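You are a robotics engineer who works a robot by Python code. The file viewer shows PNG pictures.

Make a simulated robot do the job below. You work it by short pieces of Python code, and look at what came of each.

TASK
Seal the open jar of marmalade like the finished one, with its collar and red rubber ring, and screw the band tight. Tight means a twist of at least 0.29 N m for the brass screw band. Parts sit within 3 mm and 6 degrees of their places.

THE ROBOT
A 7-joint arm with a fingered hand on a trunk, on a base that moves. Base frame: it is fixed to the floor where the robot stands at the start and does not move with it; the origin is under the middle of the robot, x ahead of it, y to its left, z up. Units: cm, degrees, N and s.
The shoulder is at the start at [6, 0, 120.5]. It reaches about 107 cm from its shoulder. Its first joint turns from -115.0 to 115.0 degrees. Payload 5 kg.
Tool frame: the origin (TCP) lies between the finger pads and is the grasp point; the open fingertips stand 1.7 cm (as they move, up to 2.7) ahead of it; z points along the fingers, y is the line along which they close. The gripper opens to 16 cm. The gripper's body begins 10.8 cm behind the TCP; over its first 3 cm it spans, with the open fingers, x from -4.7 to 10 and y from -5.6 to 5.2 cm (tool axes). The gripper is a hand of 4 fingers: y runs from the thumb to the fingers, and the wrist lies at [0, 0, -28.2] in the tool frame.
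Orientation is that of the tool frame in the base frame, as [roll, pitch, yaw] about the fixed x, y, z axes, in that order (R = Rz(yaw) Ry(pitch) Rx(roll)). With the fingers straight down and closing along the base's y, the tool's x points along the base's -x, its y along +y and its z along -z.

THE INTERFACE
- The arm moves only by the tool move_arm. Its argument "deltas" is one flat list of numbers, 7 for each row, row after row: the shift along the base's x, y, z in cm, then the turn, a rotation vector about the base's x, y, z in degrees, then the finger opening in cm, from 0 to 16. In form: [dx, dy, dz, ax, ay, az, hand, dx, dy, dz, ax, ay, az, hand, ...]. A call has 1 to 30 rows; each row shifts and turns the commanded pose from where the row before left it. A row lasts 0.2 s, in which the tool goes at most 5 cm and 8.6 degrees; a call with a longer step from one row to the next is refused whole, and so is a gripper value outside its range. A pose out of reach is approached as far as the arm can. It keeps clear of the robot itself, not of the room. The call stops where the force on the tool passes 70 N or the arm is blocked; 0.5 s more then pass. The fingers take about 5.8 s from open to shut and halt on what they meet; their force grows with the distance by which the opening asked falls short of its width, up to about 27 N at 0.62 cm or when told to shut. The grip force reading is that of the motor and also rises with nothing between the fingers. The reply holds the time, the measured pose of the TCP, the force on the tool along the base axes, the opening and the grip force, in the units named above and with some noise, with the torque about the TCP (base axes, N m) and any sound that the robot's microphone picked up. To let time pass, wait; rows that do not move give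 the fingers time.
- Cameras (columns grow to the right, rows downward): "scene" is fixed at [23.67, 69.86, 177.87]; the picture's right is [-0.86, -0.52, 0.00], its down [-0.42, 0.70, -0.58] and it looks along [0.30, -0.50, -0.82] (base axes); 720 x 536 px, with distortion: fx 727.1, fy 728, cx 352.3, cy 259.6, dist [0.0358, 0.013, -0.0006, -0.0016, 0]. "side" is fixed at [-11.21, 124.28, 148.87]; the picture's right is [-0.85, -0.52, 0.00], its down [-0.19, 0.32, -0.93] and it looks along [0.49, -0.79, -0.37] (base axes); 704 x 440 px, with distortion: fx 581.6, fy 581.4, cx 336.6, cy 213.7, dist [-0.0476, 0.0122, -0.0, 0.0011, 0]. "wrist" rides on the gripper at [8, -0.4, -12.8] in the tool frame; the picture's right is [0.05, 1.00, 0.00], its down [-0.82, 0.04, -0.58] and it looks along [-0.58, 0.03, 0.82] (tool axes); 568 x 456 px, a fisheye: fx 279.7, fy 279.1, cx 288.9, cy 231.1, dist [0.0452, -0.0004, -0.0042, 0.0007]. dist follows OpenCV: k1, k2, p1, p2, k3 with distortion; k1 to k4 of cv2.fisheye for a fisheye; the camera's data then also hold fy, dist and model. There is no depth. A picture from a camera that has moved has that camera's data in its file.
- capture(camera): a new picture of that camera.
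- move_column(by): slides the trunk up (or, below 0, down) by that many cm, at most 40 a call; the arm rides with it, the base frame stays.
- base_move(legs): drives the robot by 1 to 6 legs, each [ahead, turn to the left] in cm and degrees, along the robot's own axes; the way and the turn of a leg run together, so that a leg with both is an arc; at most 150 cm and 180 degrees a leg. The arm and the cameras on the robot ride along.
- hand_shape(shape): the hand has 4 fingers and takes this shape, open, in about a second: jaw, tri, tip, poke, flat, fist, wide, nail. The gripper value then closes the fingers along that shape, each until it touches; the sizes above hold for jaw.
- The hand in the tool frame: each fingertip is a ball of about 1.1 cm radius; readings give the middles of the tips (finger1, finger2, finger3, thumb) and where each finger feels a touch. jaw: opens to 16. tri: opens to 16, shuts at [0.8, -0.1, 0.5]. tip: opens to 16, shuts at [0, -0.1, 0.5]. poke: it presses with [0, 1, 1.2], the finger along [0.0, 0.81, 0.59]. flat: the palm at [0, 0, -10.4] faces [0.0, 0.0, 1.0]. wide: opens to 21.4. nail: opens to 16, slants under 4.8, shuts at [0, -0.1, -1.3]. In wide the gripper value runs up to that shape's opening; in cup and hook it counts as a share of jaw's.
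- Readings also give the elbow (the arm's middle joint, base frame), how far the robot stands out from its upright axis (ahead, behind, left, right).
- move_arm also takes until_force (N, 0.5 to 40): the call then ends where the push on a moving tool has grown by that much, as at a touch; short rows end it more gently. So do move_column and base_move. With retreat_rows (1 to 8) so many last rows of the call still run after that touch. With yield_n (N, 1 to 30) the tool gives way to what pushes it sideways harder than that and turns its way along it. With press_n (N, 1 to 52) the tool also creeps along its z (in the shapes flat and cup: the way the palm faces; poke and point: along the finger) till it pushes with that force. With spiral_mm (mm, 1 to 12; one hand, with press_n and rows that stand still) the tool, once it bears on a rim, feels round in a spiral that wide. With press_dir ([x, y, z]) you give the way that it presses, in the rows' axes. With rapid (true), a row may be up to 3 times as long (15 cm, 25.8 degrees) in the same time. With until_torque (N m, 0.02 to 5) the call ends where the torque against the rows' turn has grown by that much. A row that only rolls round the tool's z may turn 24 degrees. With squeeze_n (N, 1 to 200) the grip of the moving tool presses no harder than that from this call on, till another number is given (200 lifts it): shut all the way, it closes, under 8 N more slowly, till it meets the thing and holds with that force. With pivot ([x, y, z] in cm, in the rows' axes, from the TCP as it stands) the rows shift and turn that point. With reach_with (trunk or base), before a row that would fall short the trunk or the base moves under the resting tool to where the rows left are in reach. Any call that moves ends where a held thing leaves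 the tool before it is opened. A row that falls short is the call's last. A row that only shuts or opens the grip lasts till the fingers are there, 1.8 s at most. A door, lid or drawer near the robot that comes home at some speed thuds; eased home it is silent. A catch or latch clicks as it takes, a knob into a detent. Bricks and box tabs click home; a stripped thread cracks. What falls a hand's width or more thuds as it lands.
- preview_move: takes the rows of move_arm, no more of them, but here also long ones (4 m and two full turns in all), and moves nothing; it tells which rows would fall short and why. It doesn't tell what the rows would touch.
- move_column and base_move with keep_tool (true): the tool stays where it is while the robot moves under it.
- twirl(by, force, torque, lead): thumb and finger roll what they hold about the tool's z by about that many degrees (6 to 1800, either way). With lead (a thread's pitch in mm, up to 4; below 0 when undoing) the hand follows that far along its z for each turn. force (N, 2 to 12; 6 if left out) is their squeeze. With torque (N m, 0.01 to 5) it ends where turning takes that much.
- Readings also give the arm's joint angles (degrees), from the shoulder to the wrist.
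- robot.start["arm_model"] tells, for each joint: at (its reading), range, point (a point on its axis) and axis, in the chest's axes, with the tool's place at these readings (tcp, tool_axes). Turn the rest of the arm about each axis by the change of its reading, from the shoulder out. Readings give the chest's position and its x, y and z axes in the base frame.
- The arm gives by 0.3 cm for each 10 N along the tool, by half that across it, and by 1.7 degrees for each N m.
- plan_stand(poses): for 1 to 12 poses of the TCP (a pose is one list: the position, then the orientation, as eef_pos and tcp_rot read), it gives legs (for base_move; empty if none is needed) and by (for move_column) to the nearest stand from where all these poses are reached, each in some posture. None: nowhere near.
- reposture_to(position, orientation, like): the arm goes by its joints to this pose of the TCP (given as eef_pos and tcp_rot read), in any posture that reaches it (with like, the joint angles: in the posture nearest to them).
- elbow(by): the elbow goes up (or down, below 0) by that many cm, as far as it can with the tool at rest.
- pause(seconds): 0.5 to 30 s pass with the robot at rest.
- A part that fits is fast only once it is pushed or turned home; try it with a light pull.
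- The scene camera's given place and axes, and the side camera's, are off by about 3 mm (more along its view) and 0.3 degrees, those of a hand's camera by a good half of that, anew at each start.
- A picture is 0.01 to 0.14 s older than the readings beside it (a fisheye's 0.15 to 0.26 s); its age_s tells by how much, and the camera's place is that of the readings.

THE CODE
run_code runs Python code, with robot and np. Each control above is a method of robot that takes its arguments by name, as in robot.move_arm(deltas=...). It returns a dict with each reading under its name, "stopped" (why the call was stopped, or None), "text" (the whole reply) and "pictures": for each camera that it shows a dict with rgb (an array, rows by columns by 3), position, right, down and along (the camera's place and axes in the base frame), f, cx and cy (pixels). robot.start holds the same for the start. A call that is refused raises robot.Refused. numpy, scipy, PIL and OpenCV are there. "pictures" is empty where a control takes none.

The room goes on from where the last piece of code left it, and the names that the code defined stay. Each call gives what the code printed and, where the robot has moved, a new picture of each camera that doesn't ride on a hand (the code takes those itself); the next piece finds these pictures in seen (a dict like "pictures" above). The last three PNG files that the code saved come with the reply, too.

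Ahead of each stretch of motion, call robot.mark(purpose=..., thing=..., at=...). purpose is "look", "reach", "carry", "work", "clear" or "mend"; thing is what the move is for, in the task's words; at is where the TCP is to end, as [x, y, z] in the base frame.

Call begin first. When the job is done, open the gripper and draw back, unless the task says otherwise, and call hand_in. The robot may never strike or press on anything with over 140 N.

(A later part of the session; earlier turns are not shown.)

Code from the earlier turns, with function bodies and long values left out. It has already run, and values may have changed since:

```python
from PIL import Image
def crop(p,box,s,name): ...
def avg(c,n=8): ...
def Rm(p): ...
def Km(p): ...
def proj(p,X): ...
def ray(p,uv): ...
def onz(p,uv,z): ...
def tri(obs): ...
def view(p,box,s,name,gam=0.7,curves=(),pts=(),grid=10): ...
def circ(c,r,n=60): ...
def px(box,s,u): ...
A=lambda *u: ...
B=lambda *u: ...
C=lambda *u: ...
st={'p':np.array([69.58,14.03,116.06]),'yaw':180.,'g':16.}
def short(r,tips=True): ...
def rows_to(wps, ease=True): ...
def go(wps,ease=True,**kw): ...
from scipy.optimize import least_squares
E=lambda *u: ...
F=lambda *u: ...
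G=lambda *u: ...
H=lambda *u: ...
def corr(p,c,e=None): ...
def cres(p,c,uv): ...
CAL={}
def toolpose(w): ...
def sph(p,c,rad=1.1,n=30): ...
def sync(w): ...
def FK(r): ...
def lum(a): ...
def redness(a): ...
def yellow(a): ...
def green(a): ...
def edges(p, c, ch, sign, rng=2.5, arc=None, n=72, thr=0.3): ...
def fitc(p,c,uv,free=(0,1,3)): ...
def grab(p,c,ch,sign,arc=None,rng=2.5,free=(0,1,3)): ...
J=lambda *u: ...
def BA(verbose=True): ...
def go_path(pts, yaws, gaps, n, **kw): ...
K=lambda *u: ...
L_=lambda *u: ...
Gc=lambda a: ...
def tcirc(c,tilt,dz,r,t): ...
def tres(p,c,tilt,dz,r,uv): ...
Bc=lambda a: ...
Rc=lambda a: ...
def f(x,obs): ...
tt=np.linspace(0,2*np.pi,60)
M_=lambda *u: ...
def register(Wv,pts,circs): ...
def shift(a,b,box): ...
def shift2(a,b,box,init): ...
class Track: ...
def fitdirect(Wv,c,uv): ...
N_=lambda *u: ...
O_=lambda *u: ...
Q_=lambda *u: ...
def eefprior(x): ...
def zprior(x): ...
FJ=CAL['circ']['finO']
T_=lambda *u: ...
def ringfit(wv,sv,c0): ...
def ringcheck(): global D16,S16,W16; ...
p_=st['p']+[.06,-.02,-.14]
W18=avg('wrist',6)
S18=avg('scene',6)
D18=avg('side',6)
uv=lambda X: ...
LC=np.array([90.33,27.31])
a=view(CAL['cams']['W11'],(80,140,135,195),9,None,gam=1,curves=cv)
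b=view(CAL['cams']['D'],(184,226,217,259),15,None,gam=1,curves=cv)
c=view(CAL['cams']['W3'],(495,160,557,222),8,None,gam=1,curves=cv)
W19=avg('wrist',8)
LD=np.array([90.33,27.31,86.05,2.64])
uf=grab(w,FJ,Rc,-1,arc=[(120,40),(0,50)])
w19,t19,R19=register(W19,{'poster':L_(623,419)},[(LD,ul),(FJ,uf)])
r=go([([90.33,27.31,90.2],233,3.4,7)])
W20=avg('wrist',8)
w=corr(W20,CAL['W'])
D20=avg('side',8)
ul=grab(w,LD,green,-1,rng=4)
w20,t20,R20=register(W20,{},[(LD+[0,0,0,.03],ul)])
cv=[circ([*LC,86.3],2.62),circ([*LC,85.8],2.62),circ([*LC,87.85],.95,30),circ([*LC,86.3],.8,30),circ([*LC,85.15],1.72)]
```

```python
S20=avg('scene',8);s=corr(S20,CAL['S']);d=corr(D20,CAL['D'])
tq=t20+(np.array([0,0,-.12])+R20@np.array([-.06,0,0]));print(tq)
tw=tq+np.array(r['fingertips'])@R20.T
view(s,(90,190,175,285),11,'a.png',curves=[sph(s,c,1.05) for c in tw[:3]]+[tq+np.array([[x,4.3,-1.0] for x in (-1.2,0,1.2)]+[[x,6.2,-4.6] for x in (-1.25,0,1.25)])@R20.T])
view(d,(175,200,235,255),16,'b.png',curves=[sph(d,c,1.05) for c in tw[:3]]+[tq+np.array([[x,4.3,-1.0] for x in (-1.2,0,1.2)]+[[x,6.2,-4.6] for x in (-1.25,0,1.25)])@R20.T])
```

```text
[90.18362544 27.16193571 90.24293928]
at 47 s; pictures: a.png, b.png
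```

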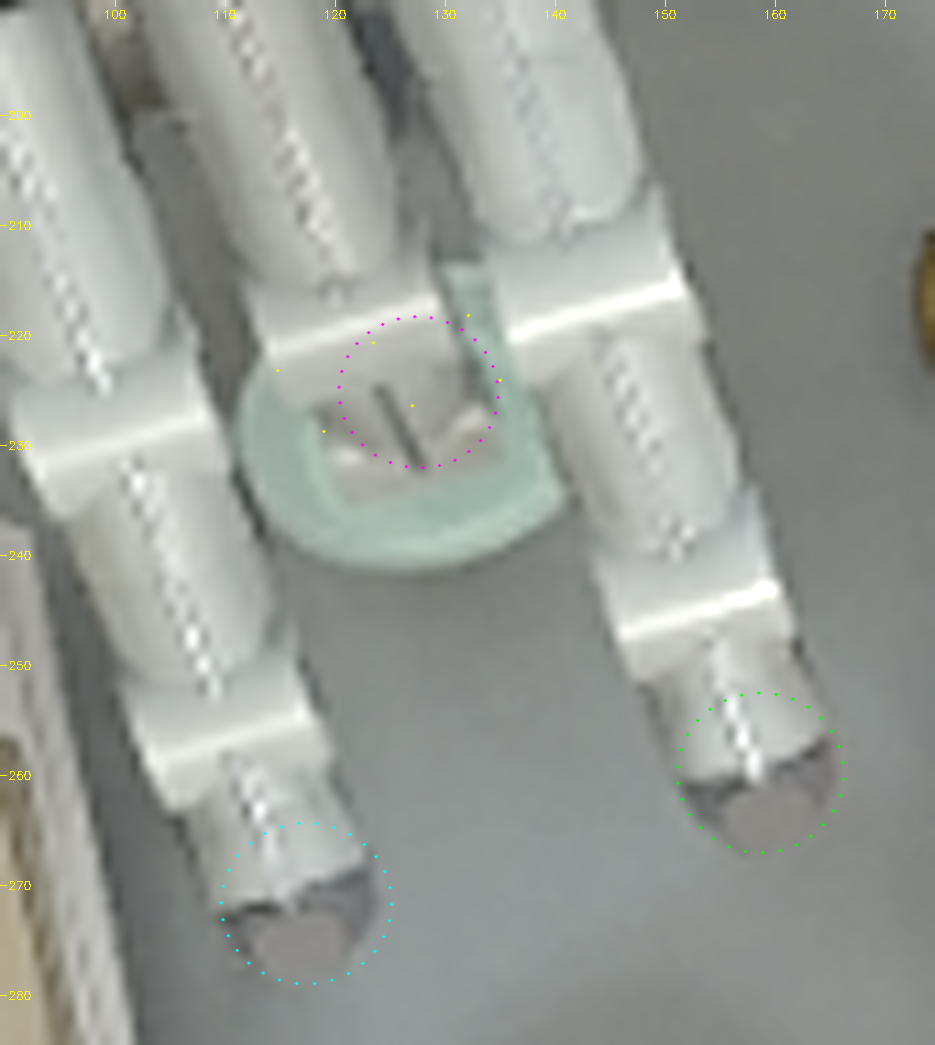

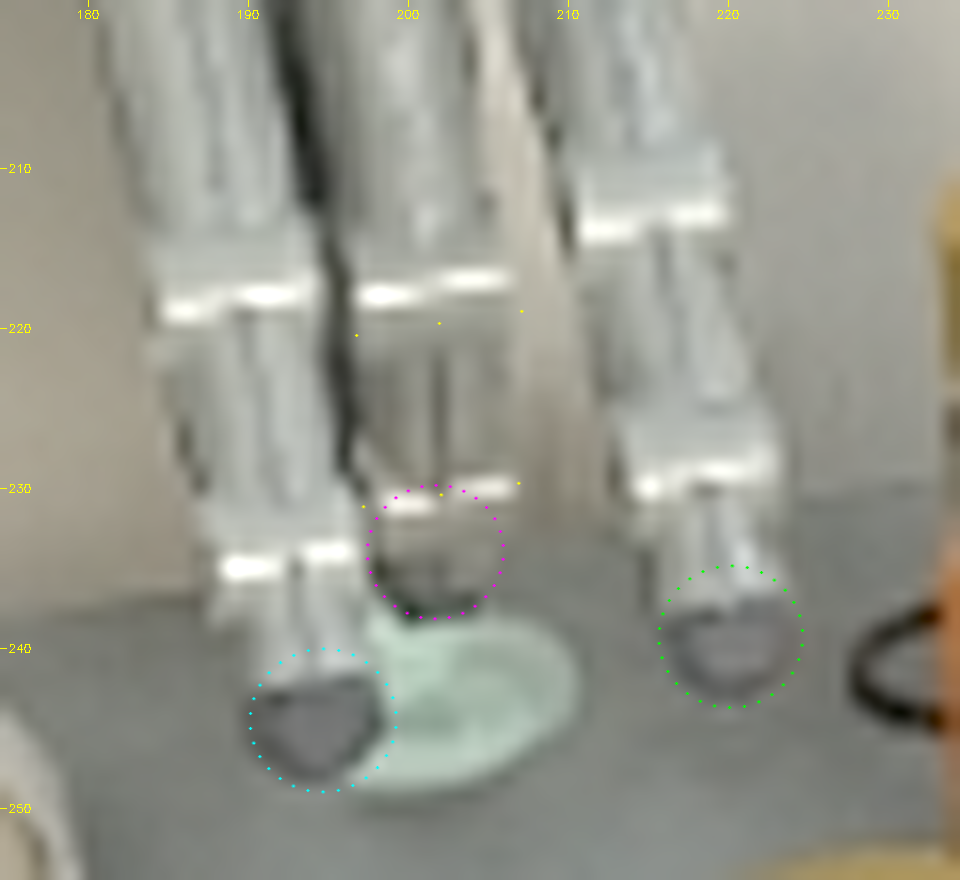

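```python
st['p']=np.array([90.24,27.21,90.24])
tg=[90.33,27.31,88.15]
r=go([(tg,233,3.0,4),(tg,233,1.25,1),(tg,233,1.25,2)],squeeze_n=8)
W21=avg('wrist',8);D21=avg('side',6)
view(W21,(215,135,365,260),7.5,'a.png',gam=1)
```

```text
clock: 50.2
eef_pos: [90.45, 27.32, 88.17]
tcp_rot: [179.9, -0.3, -126.9]
contact_force: [0.7, -0.5, 0.0]
mean force: [0.0, 0.05, 0.44]
ft_torque: [0.0, -0.04, 0.01]
finger_gap: 1.58
grip_force: 8.0
fingertips: [[3.04, 10.04, 0.22], [0.01, 1.77, 0.61], [-2.98, 9.99, 0.25], [0.0, -1.92, 0.36]]
touch: [-, [0.06, 0.96, 0.67], -, [0.02, -1.21, 0.71]]
joint angles: [-12.1, 68.4, 22.5, 52.9, -44.1, 73.9, -131.6]
joints allow a turn about the tool's z of: [340.0, -40.0]
at 50 s; pictures: scene, side, a.png
```

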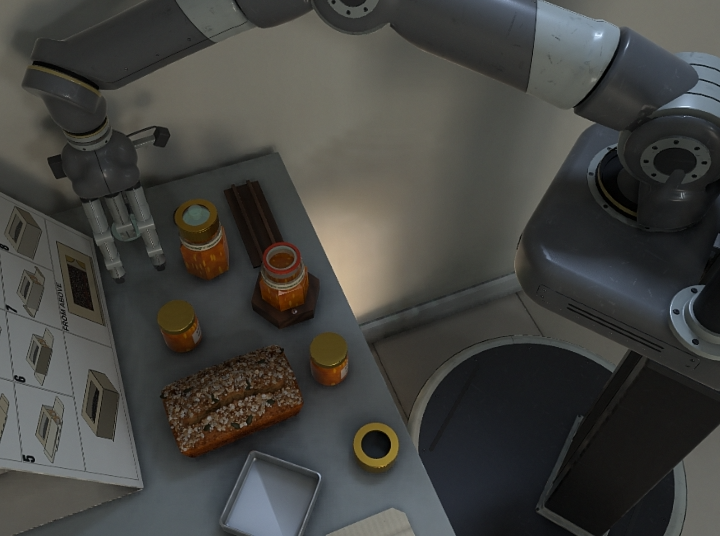

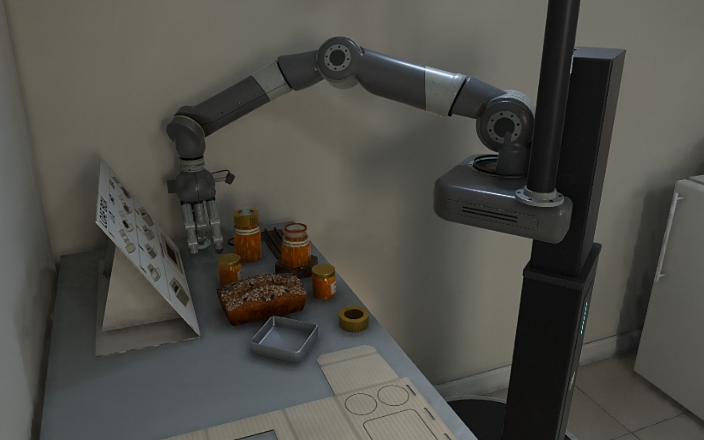

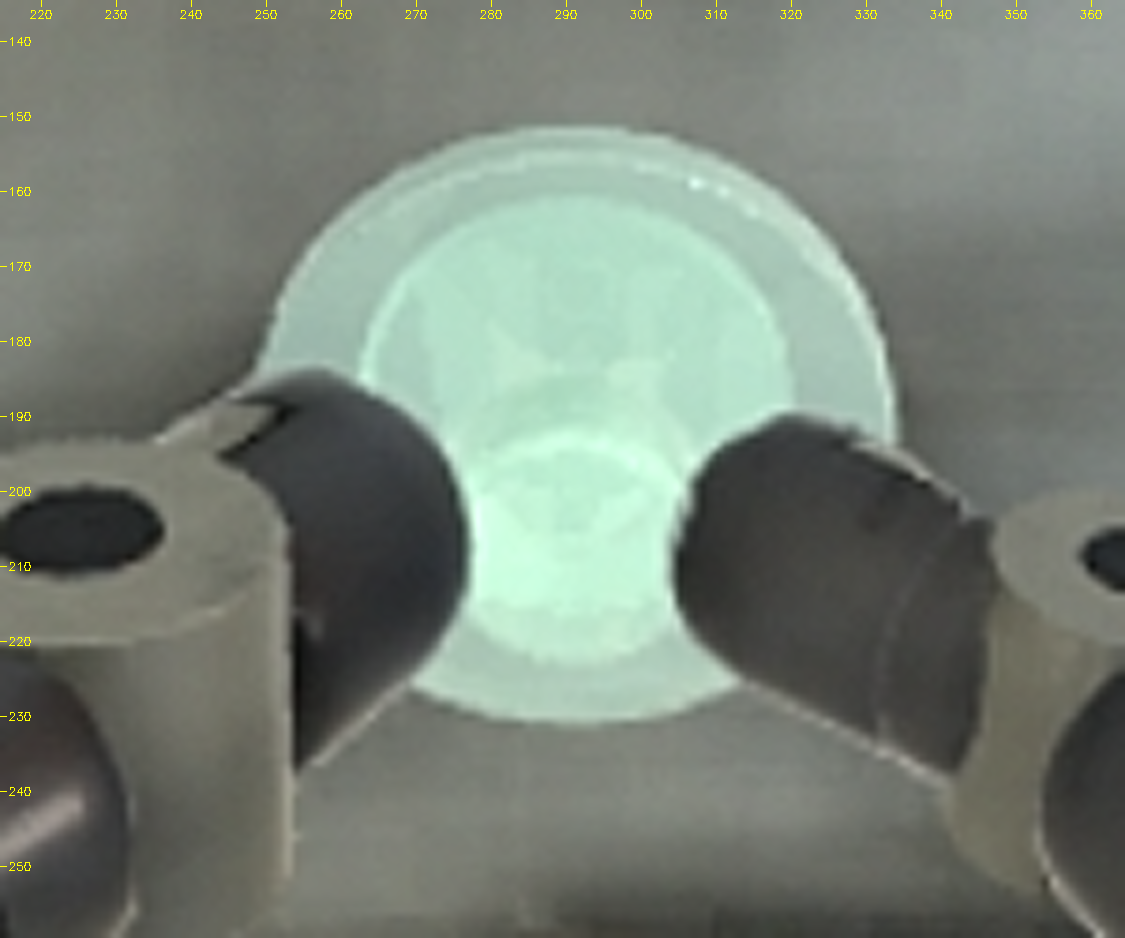

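```python
robot.mark(purpose='carry',thing='glass lid',at=[61.7,24.9,98.5])
r=go([([90.33,27.31,89.2],233,1.25,2),([90.33,27.31,99.5],233,1.25,6)],ease=False)
W22=avg('wrist',4)
view(W22,(215,135,365,260),7.5,'a.png',gam=1)
if r['stopped'] is None and r['grip_force']>3 and r['finger_gap']>1.35:
    r=go_path([[90,27.3,105],[78,26,105.5],[63,25,104.5],[61.72,24.92,101.0]],[233,255,286,286],[1.25]*4,14)
    W23=avg('wrist',8);S23=avg('scene',8);D23=avg('side',8);w=corr(W23,CAL['W'])
    view(w,(210,90,370,250),7,'b.png',grid=20,gam=1)
    view(S23,(240,205,325,295),11,'c.png')
```

```text
clock: 52.3
eef_pos: [90.51, 27.46, 99.55]
tcp_rot: [179.7, -0.2, -126.9]
contact_force: [-0.3, 0.1, -0.9]
ft_torque: [0.0, 0.03, -0.01]
finger_gap: 1.56
grip_force: 7.8
fingertips: [[2.98, 9.58, 0.47], [0.01, 1.77, 0.61], [-2.94, 9.43, 0.53], [-0.03, -2.0, 0.41]]
touch: [-, [-0.09, 0.87, 0.77], -, [0.11, -1.01, 0.57]]
joint angles: [-12.3, 59.7, 22.3, 52.0, -44.7, 85.1, -137.2]
joints allow a turn about the tool's z of: [360.0, -40.0]
clock: 55.6
eef_pos: [61.74, 25.0, 100.96]
tcp_rot: [179.8, -0.1, -73.9]
contact_force: [-0.4, 0.0, -1.0]
ft_torque: [0.0, 0.0, 0.02]
finger_gap: 1.56
grip_force: 7.4
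fingertips: [[2.98, 9.58, 0.47], [0.01, 1.77, 0.61], [-2.94, 9.43, 0.53], [-0.03, -2.0, 0.41]]
touch: [-, [-0.07, 0.88, 0.63], -, [0.15, -0.91, 0.63]]
joint angles: [2.6, 25.3, 41.3, 117.5, -37.2, 52.9, -157.3]
joints allow a turn about the tool's z of: [360.0, -30.0]
at 56 s; pictures: scene, side, a.png, b.png, c.png
```

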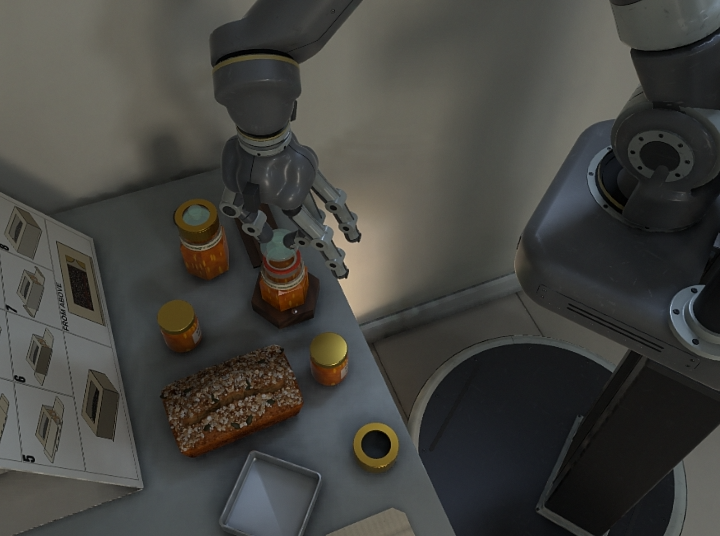

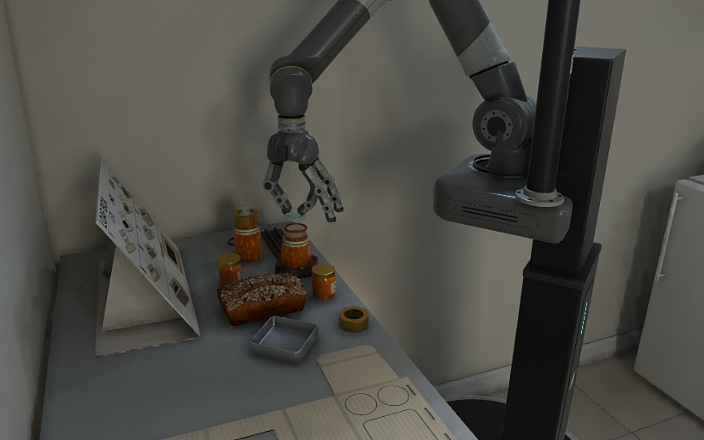

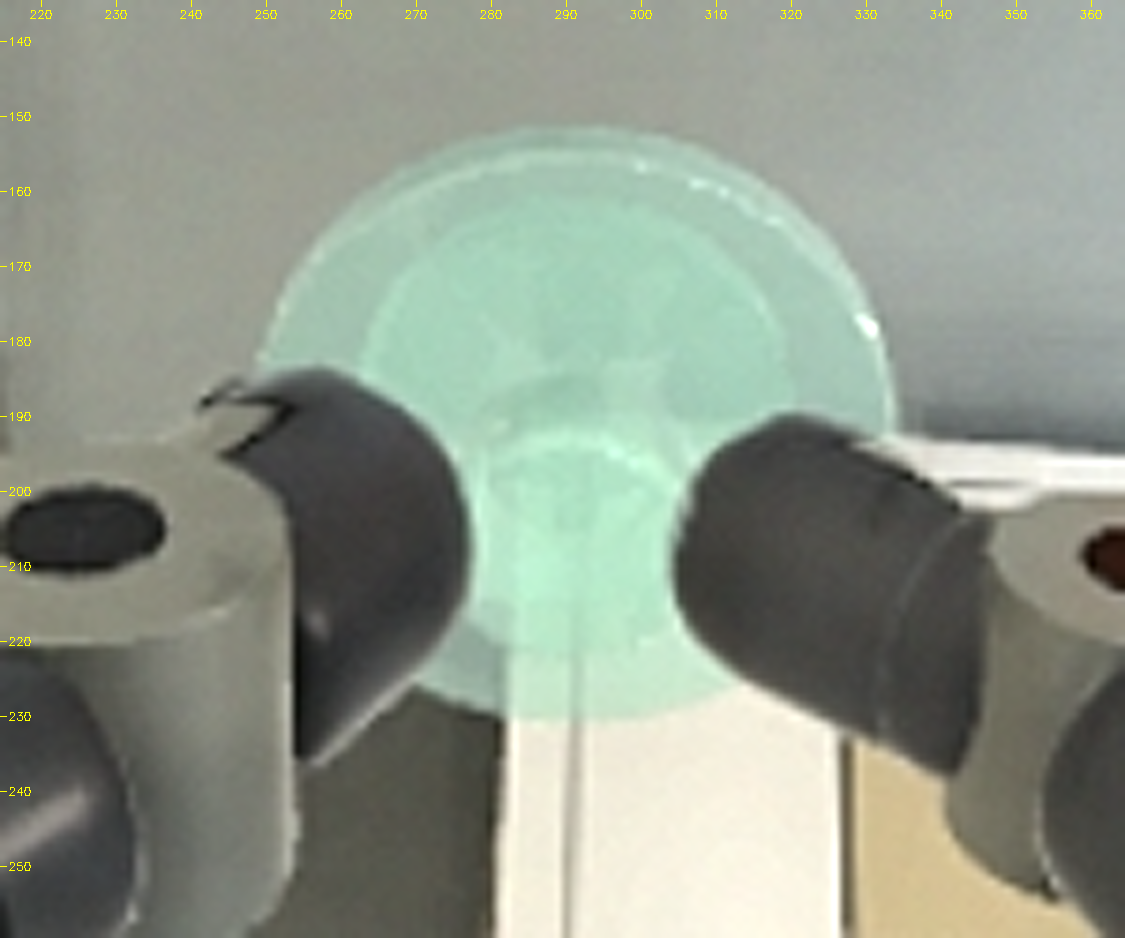

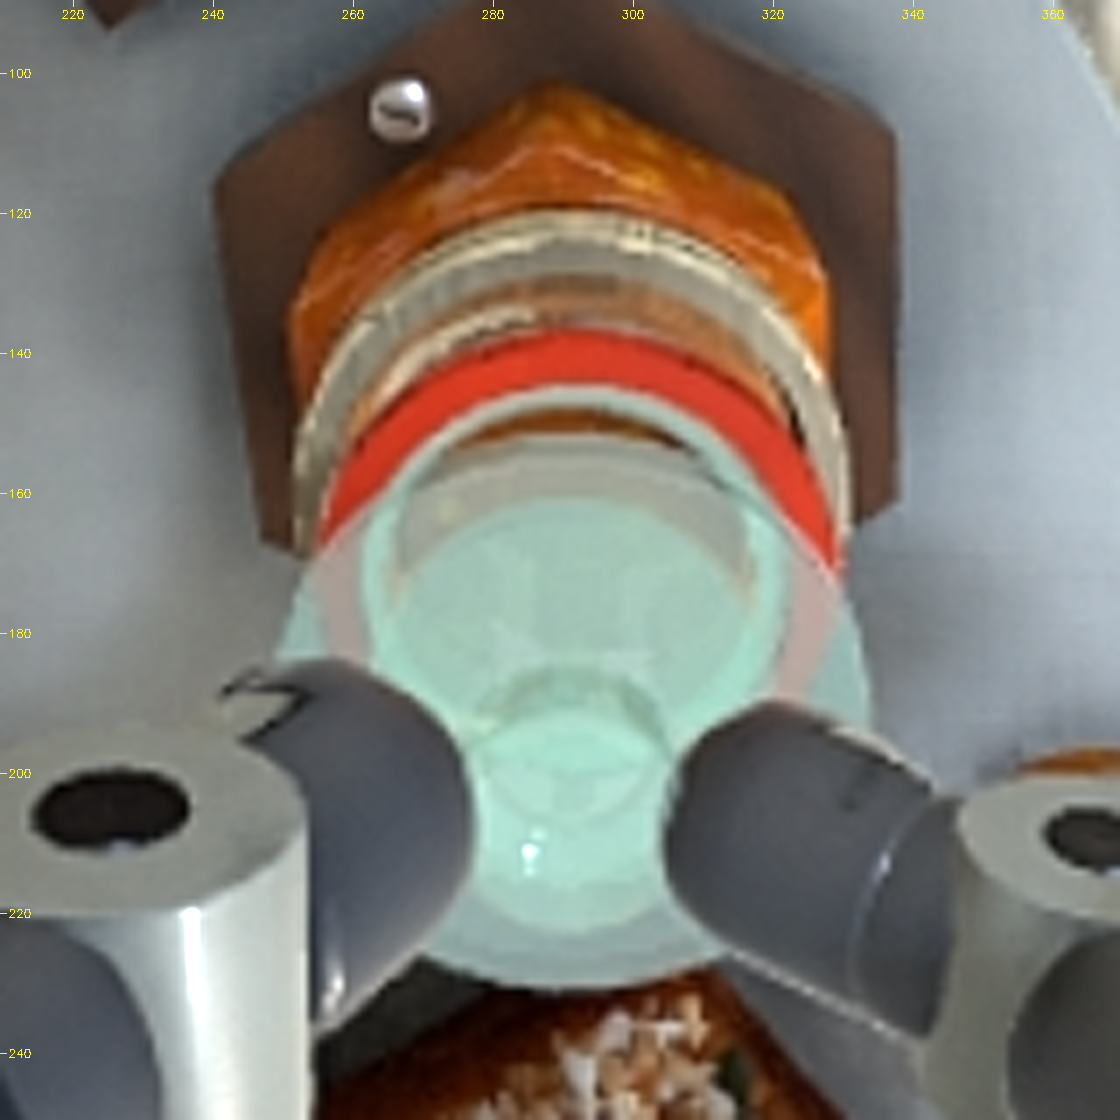

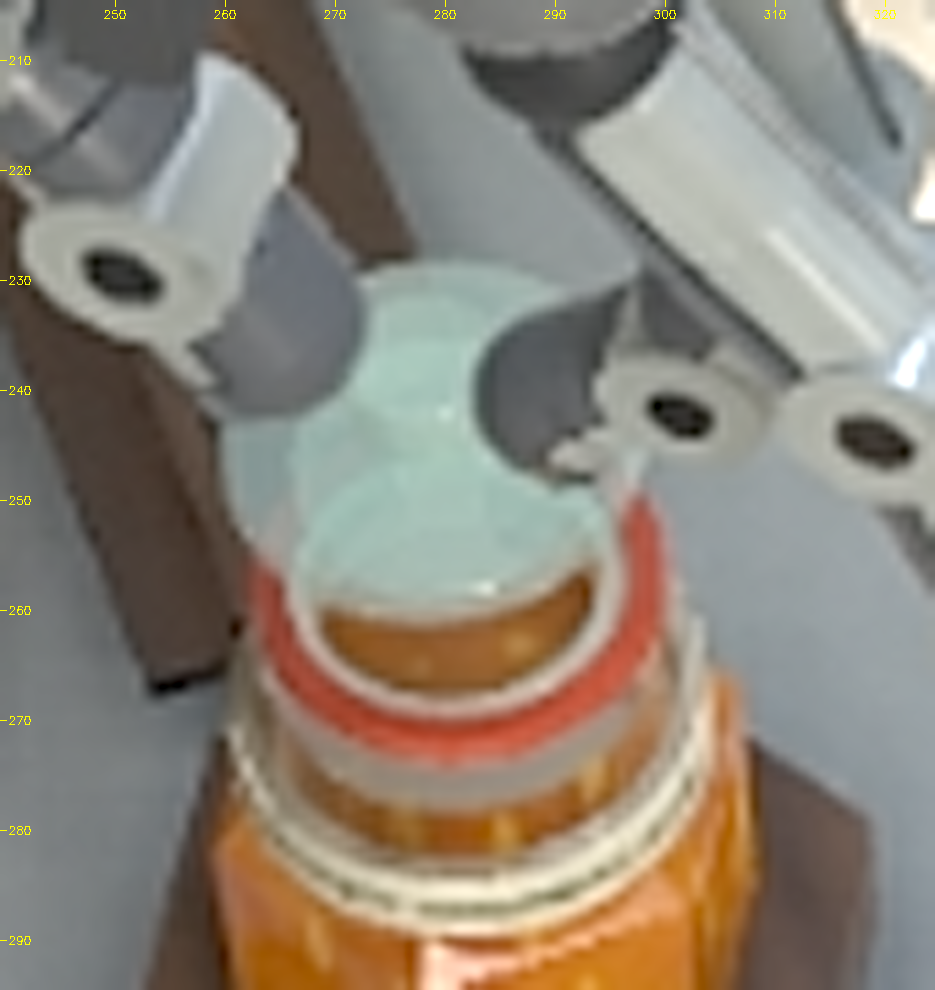

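```python
U_=lambda *u:px((220,100),7,u);X_=lambda *u:px((210,90),7,u)
s18=corr(S18,CAL['S']);w18=corr(W18,CAL['W'])
RG=np.array([61.68,24.93,95.87,2.66]);LP=np.array([61.72,24.92,96.05,1.83])
us=grab(s18,LP,Gc,1,arc=(0,70),free=(0,1));uw=grab(w18,LP,Gc,1,arc=(0,80),free=(0,1),rng=3)
w18,t18,R18=register(W18,{'screw2':U_(318,47),'h234':U_(833,80),'h174':U_(832,446)},[(LP,uw)])
f=lambda x:np.r_[cres(s18,[*x,1.83],us),cres(w18,[*x,1.83],uw)];print('lip',least_squares(f,LP[:3]).x.round(2))
RGI=np.array([61.68,24.93,96.02,2.15]);u=grab(w18,RGI,Gc,-1,arc=(0,55),free=(0,1));RGI,_=fitc(w18,RGI,u,(0,1))
RGO=np.array([61.68,24.93,95.72,2.6]);u=grab(w18,RGO,Gc,1,arc=(0,70),free=(0,1));RGO,_=fitc(w18,RGO,u,(0,1,3));print(RGO)
u1=grab(w,RGI,Gc,-1,arc=(0,55),free=(0,1),rng=3);u2=grab(w,RGO,Gc,1,arc=(0,70),free=(0,1),rng=3)
w23,t23,R23=register(W23,{'screw2':X_(401,110),'h234':X_(896,130),'h174':X_(902,497),'rackA':X_(108,33)},[(RGI,u1),(RGO,u2)])
w23b=dict(w23);w23b['f32']=W21['f32'];s23=corr(S23,CAL['S'])
c0=t23-[0,0,1.95]
ob=[(w23b,0,grab(w23b,[*c0,2.62],green,-1,arc=(180,28),free=(0,1),rng=4)),
(w23b,1,grab(w23b,[*(c0-[0,0,.42]),2.62],green,-1,arc=(0,80),free=(0,1),rng=4)),
(s23,0,grab(s23,[*c0,2.62],green,-1,arc=(170,22),free=(0,1))),
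(s23,1,grab(s23,[*(c0-[0,0,.42]),2.62],Gc,-1,arc=[(10,35),(-80,12)],free=(0,1)))]
f=lambda x:np.r_[np.concatenate([tres(p,x[:3],x[3:5],-x[5]*b,x[6],u) for p,b,u in ob]),x[3:5]/.7*.3,(x[5]-.42)/.05*.3]
xl=least_squares(f,np.r_[c0,0,0,.42,2.62],loss='soft_l1',f_scale=.3).x;print('LID',xl.round(2),'in tool',((xl[:3]-t23)@R23).round(2))
cv=[tcirc(xl[:3],xl[3:5],-xl[5]*b,xl[6],tt) for b in (0,1)]+[tcirc(xl[:3],xl[3:5],-1.05,1.75,tt)]
view(w23b,(235,135,350,245),9,'a.png',curves=cv,gam=1)
view(corr(D23,CAL['D']),(265,195,325,255),14,'b.png',curves=cv)
```

```text
[61.68 24.97 96.05  1.83] 28 rms 0.09
   [61.89 24.82 96.05  1.83] 32 rms 0.28
reg [ 0.13  0.12  0.14 -0.08  0.    0.08] cost 13.9
tool [ 61.58  24.95 100.47]
lip [61.72 24.93 95.98]
   [61.65 25.   96.02  2.15] 22 rms 0.13
   [61.64 24.97 95.72  2.6 ] 24 rms 0.39
[61.61097771 25.04247588 95.72        2.66777152]
   [61.73 24.82 96.02  2.15] 22 rms 0.16
   [61.68 24.88 95.72  2.67] 24 rms 0.39
reg [ 0.02  0.21  0.01 -0.09  0.02 -0.02] cost 11.1
tool [ 61.74  24.98 101.13]
   [61.72 25.03 99.18  2.62] 10 rms 0.16
   [61.73 25.04 98.76  2.62] 31 rms 0.35
   [61.71 25.03 99.18  2.62] 7 rms 0.18
   [61.74 24.96 98.76  2.62] 18 rms 0.14
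LID [6.173e+01 2.501e+01 9.924e+01 6.100e-01 6.000e-02 5.000e-01 2.580e+00] in tool [-0.03 -0.    1.89]
at 56 s; pictures: a.png, b.png
```

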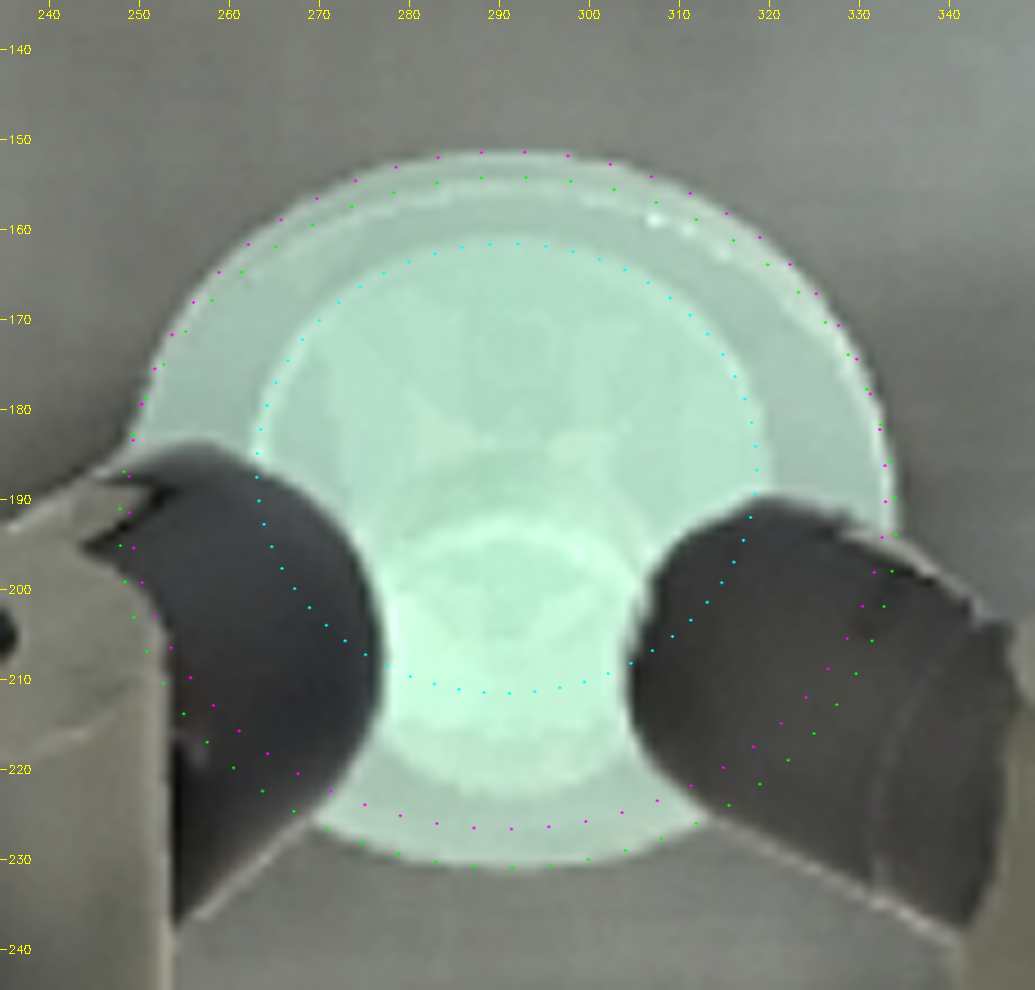

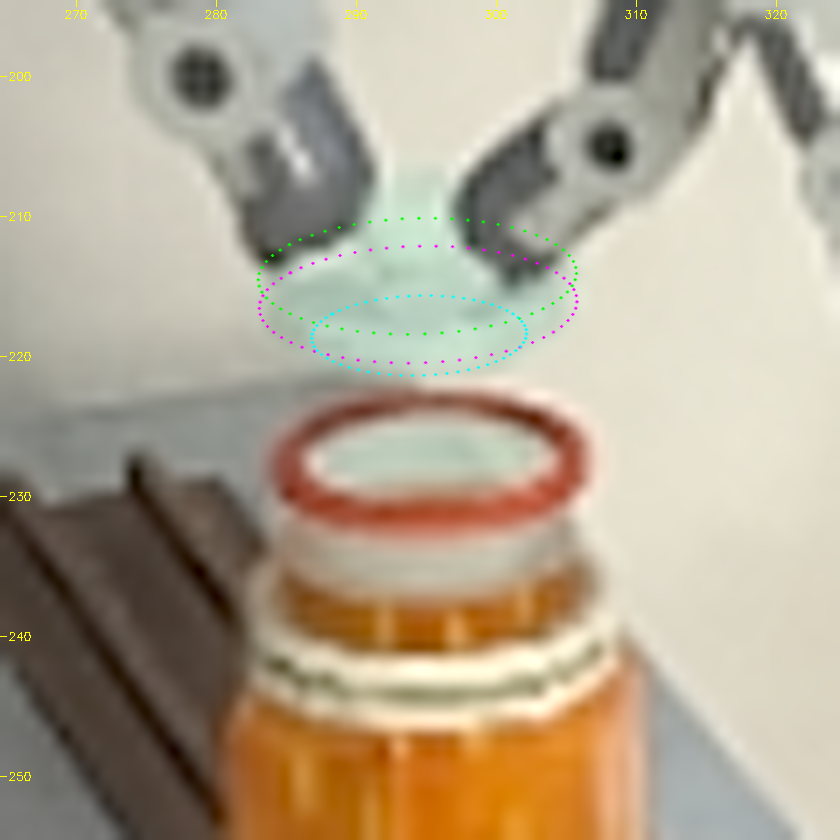

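```python
trk=Track(S23,D23,t23+R23@np.array([-1.3,-3.2,-1.3]),5,5)
st['p']=t23.copy()
r=go([(t23+[0,-.08,-1.85],286,1.25,4)])
W24=avg('wrist',6);S24=avg('scene',6);D24=avg('side',6)
cl=xl[:3]+trk(S24,D24,st['p']-t23);print('lid by tracking',cl.round(2))
view(W24,(230,115,355,245),8,'a.png',gam=1)
view(S24,(240,215,325,300),11,'b.png')
view(D24,(265,200,325,255),14,'c.png')
```

```text
clock: 56.6
eef_pos: [61.85, 24.98, 99.26]
tcp_rot: [179.7, 0.0, -74.0]
contact_force: [-0.5, -0.2, -1.1]
ft_torque: [-0.03, 0.0, -0.01]
finger_gap: 1.56
grip_force: 8.2
fingertips: [[2.98, 9.58, 0.47], [0.01, 1.77, 0.61], [-2.94, 9.43, 0.53], [-0.03, -2.0, 0.41]]
touch: [-, [-0.04, 0.87, 0.78], -, [0.07, -1.04, 0.62]]
joint angles: [1.5, 27.3, 40.0, 117.8, -38.5, 50.8, -155.3]
joints allow a turn about the tool's z of: [360.0, -30.0]
lid by tracking [61.77 25.   97.5 ]
at 57 s; pictures: scene, side, a.png, b.png, c.png
```

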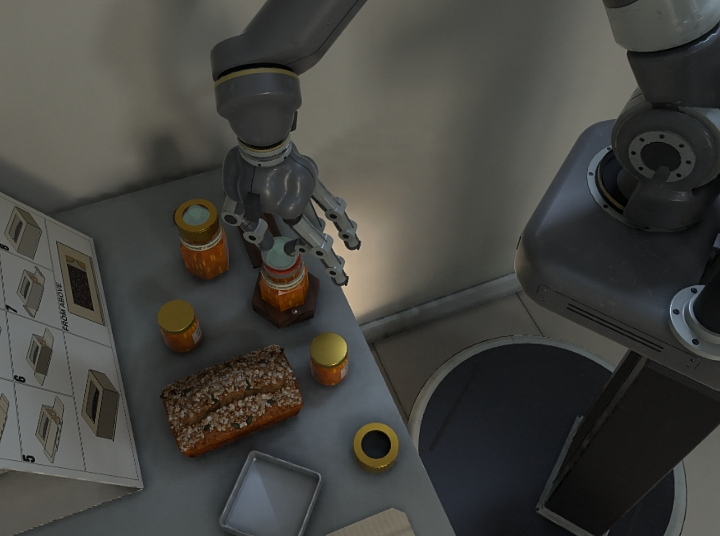

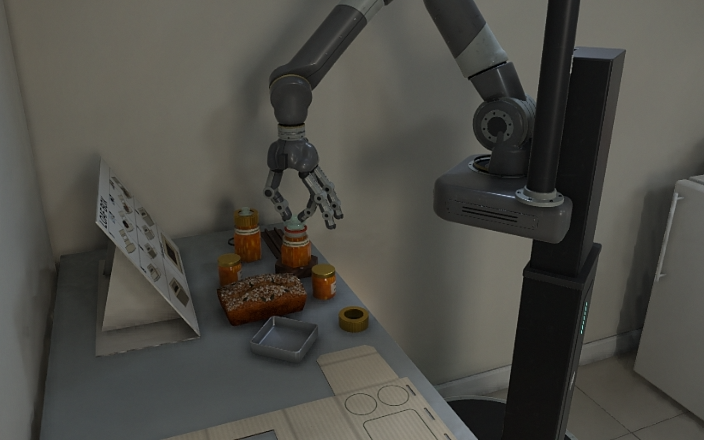

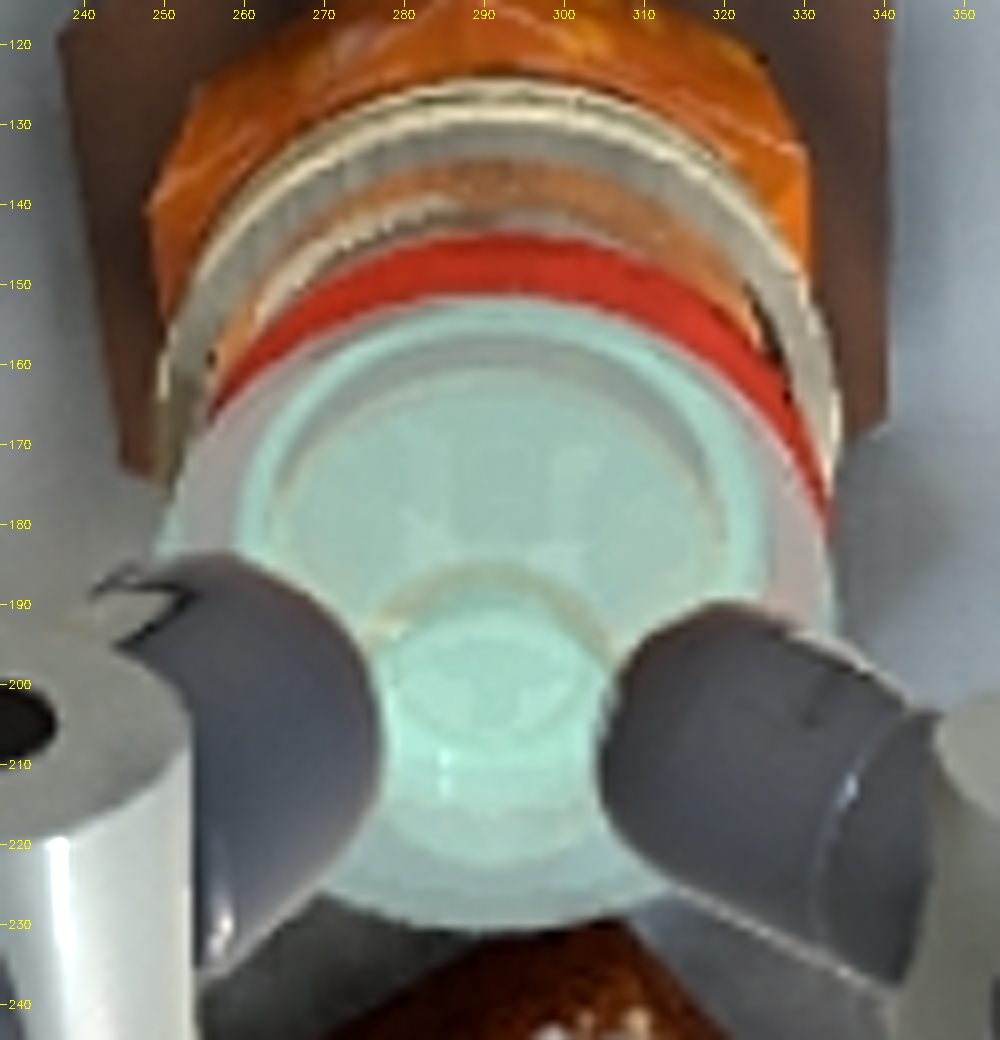

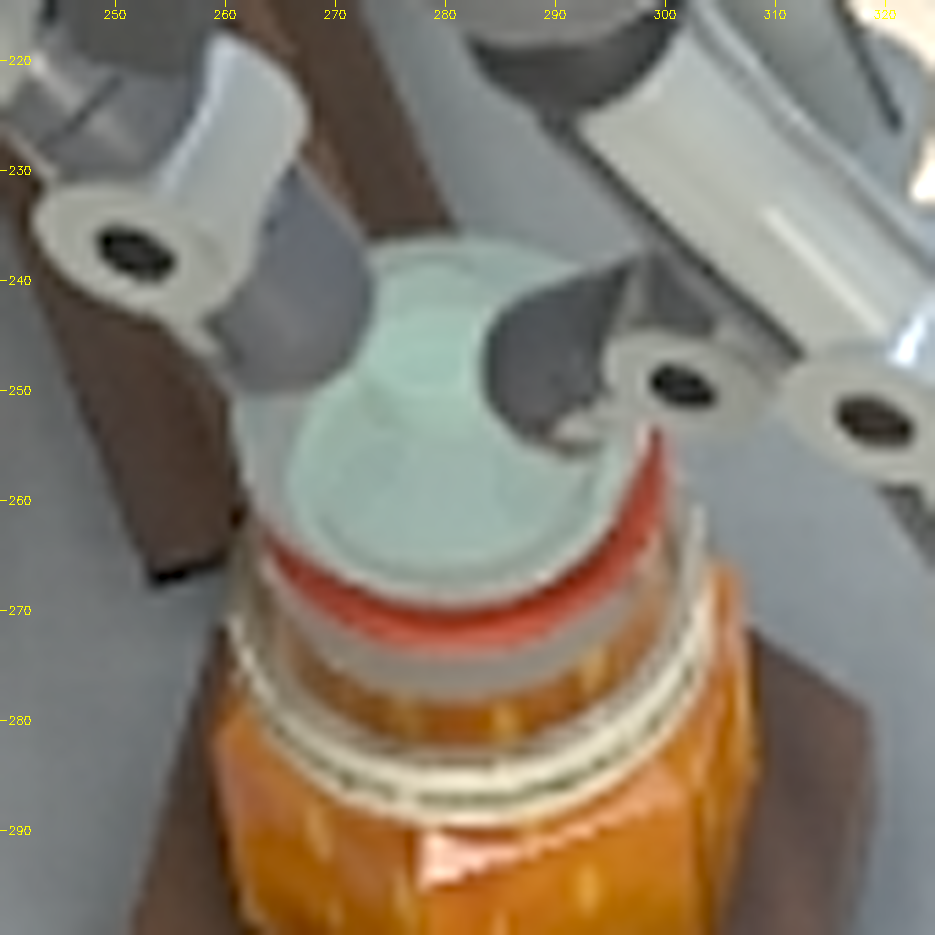

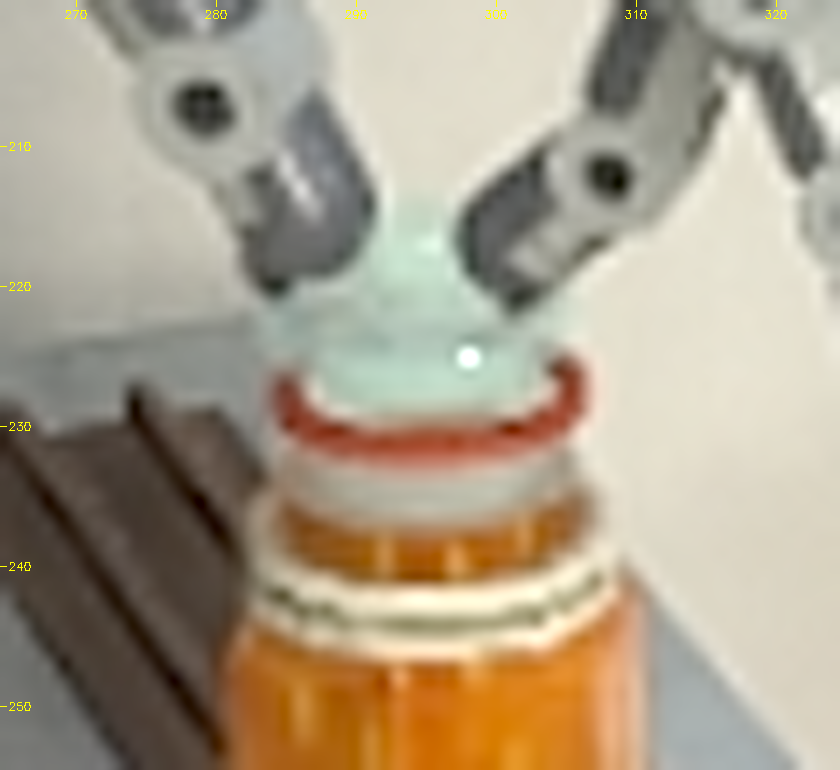

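```python
p_=st['p'].copy()
r=go([(p_+[-.04,-.06,-.2],286,1.25,1),(p_+[-.04,-.06,-1.1],286,1.25,5)],ease=False,until_force=3)
W25=avg('wrist',6);S25=avg('scene',6);D25=avg('side',6)
cl=xl[:3]+trk(S25,D25,np.array(r['eef_pos'])-t23);print('lid by tracking',cl.round(2))
view(W25,(230,115,355,245),8,'a.png',gam=1)
view(S25,(240,215,325,300),11,'b.png')
view(D25,(265,200,325,255),14,'c.png')
```

```text
clock: 58.3
eef_pos: [61.8, 25.01, 98.44]
tcp_rot: [179.8, 0.0, -74.0]
contact_force: [0.2, 0.2, 1.5]
ft_torque: [-0.02, -0.04, 0.02]
finger_gap: 1.56
grip_force: 8.1
fingertips: [[2.98, 9.58, 0.47], [0.01, 1.77, 0.61], [-2.94, 9.43, 0.53], [0.08, -1.9, 0.4]]
touch: [-, [-0.13, 0.9, 0.76], -, [0.11, -1.15, 0.83]]
joint angles: [1.1, 28.0, 39.5, 118.2, -39.1, 49.6, -154.1]
joints allow a turn about the tool's z of: [360.0, -30.0]
stopped in row 6: the force on the tool changed by as much as was asked; the commanded pose now lies on the row's line, as far along as the tool got
lid by tracking [61.74 24.94 96.69]
at 58 s; pictures: scene, side, a.png, b.png, c.png
```

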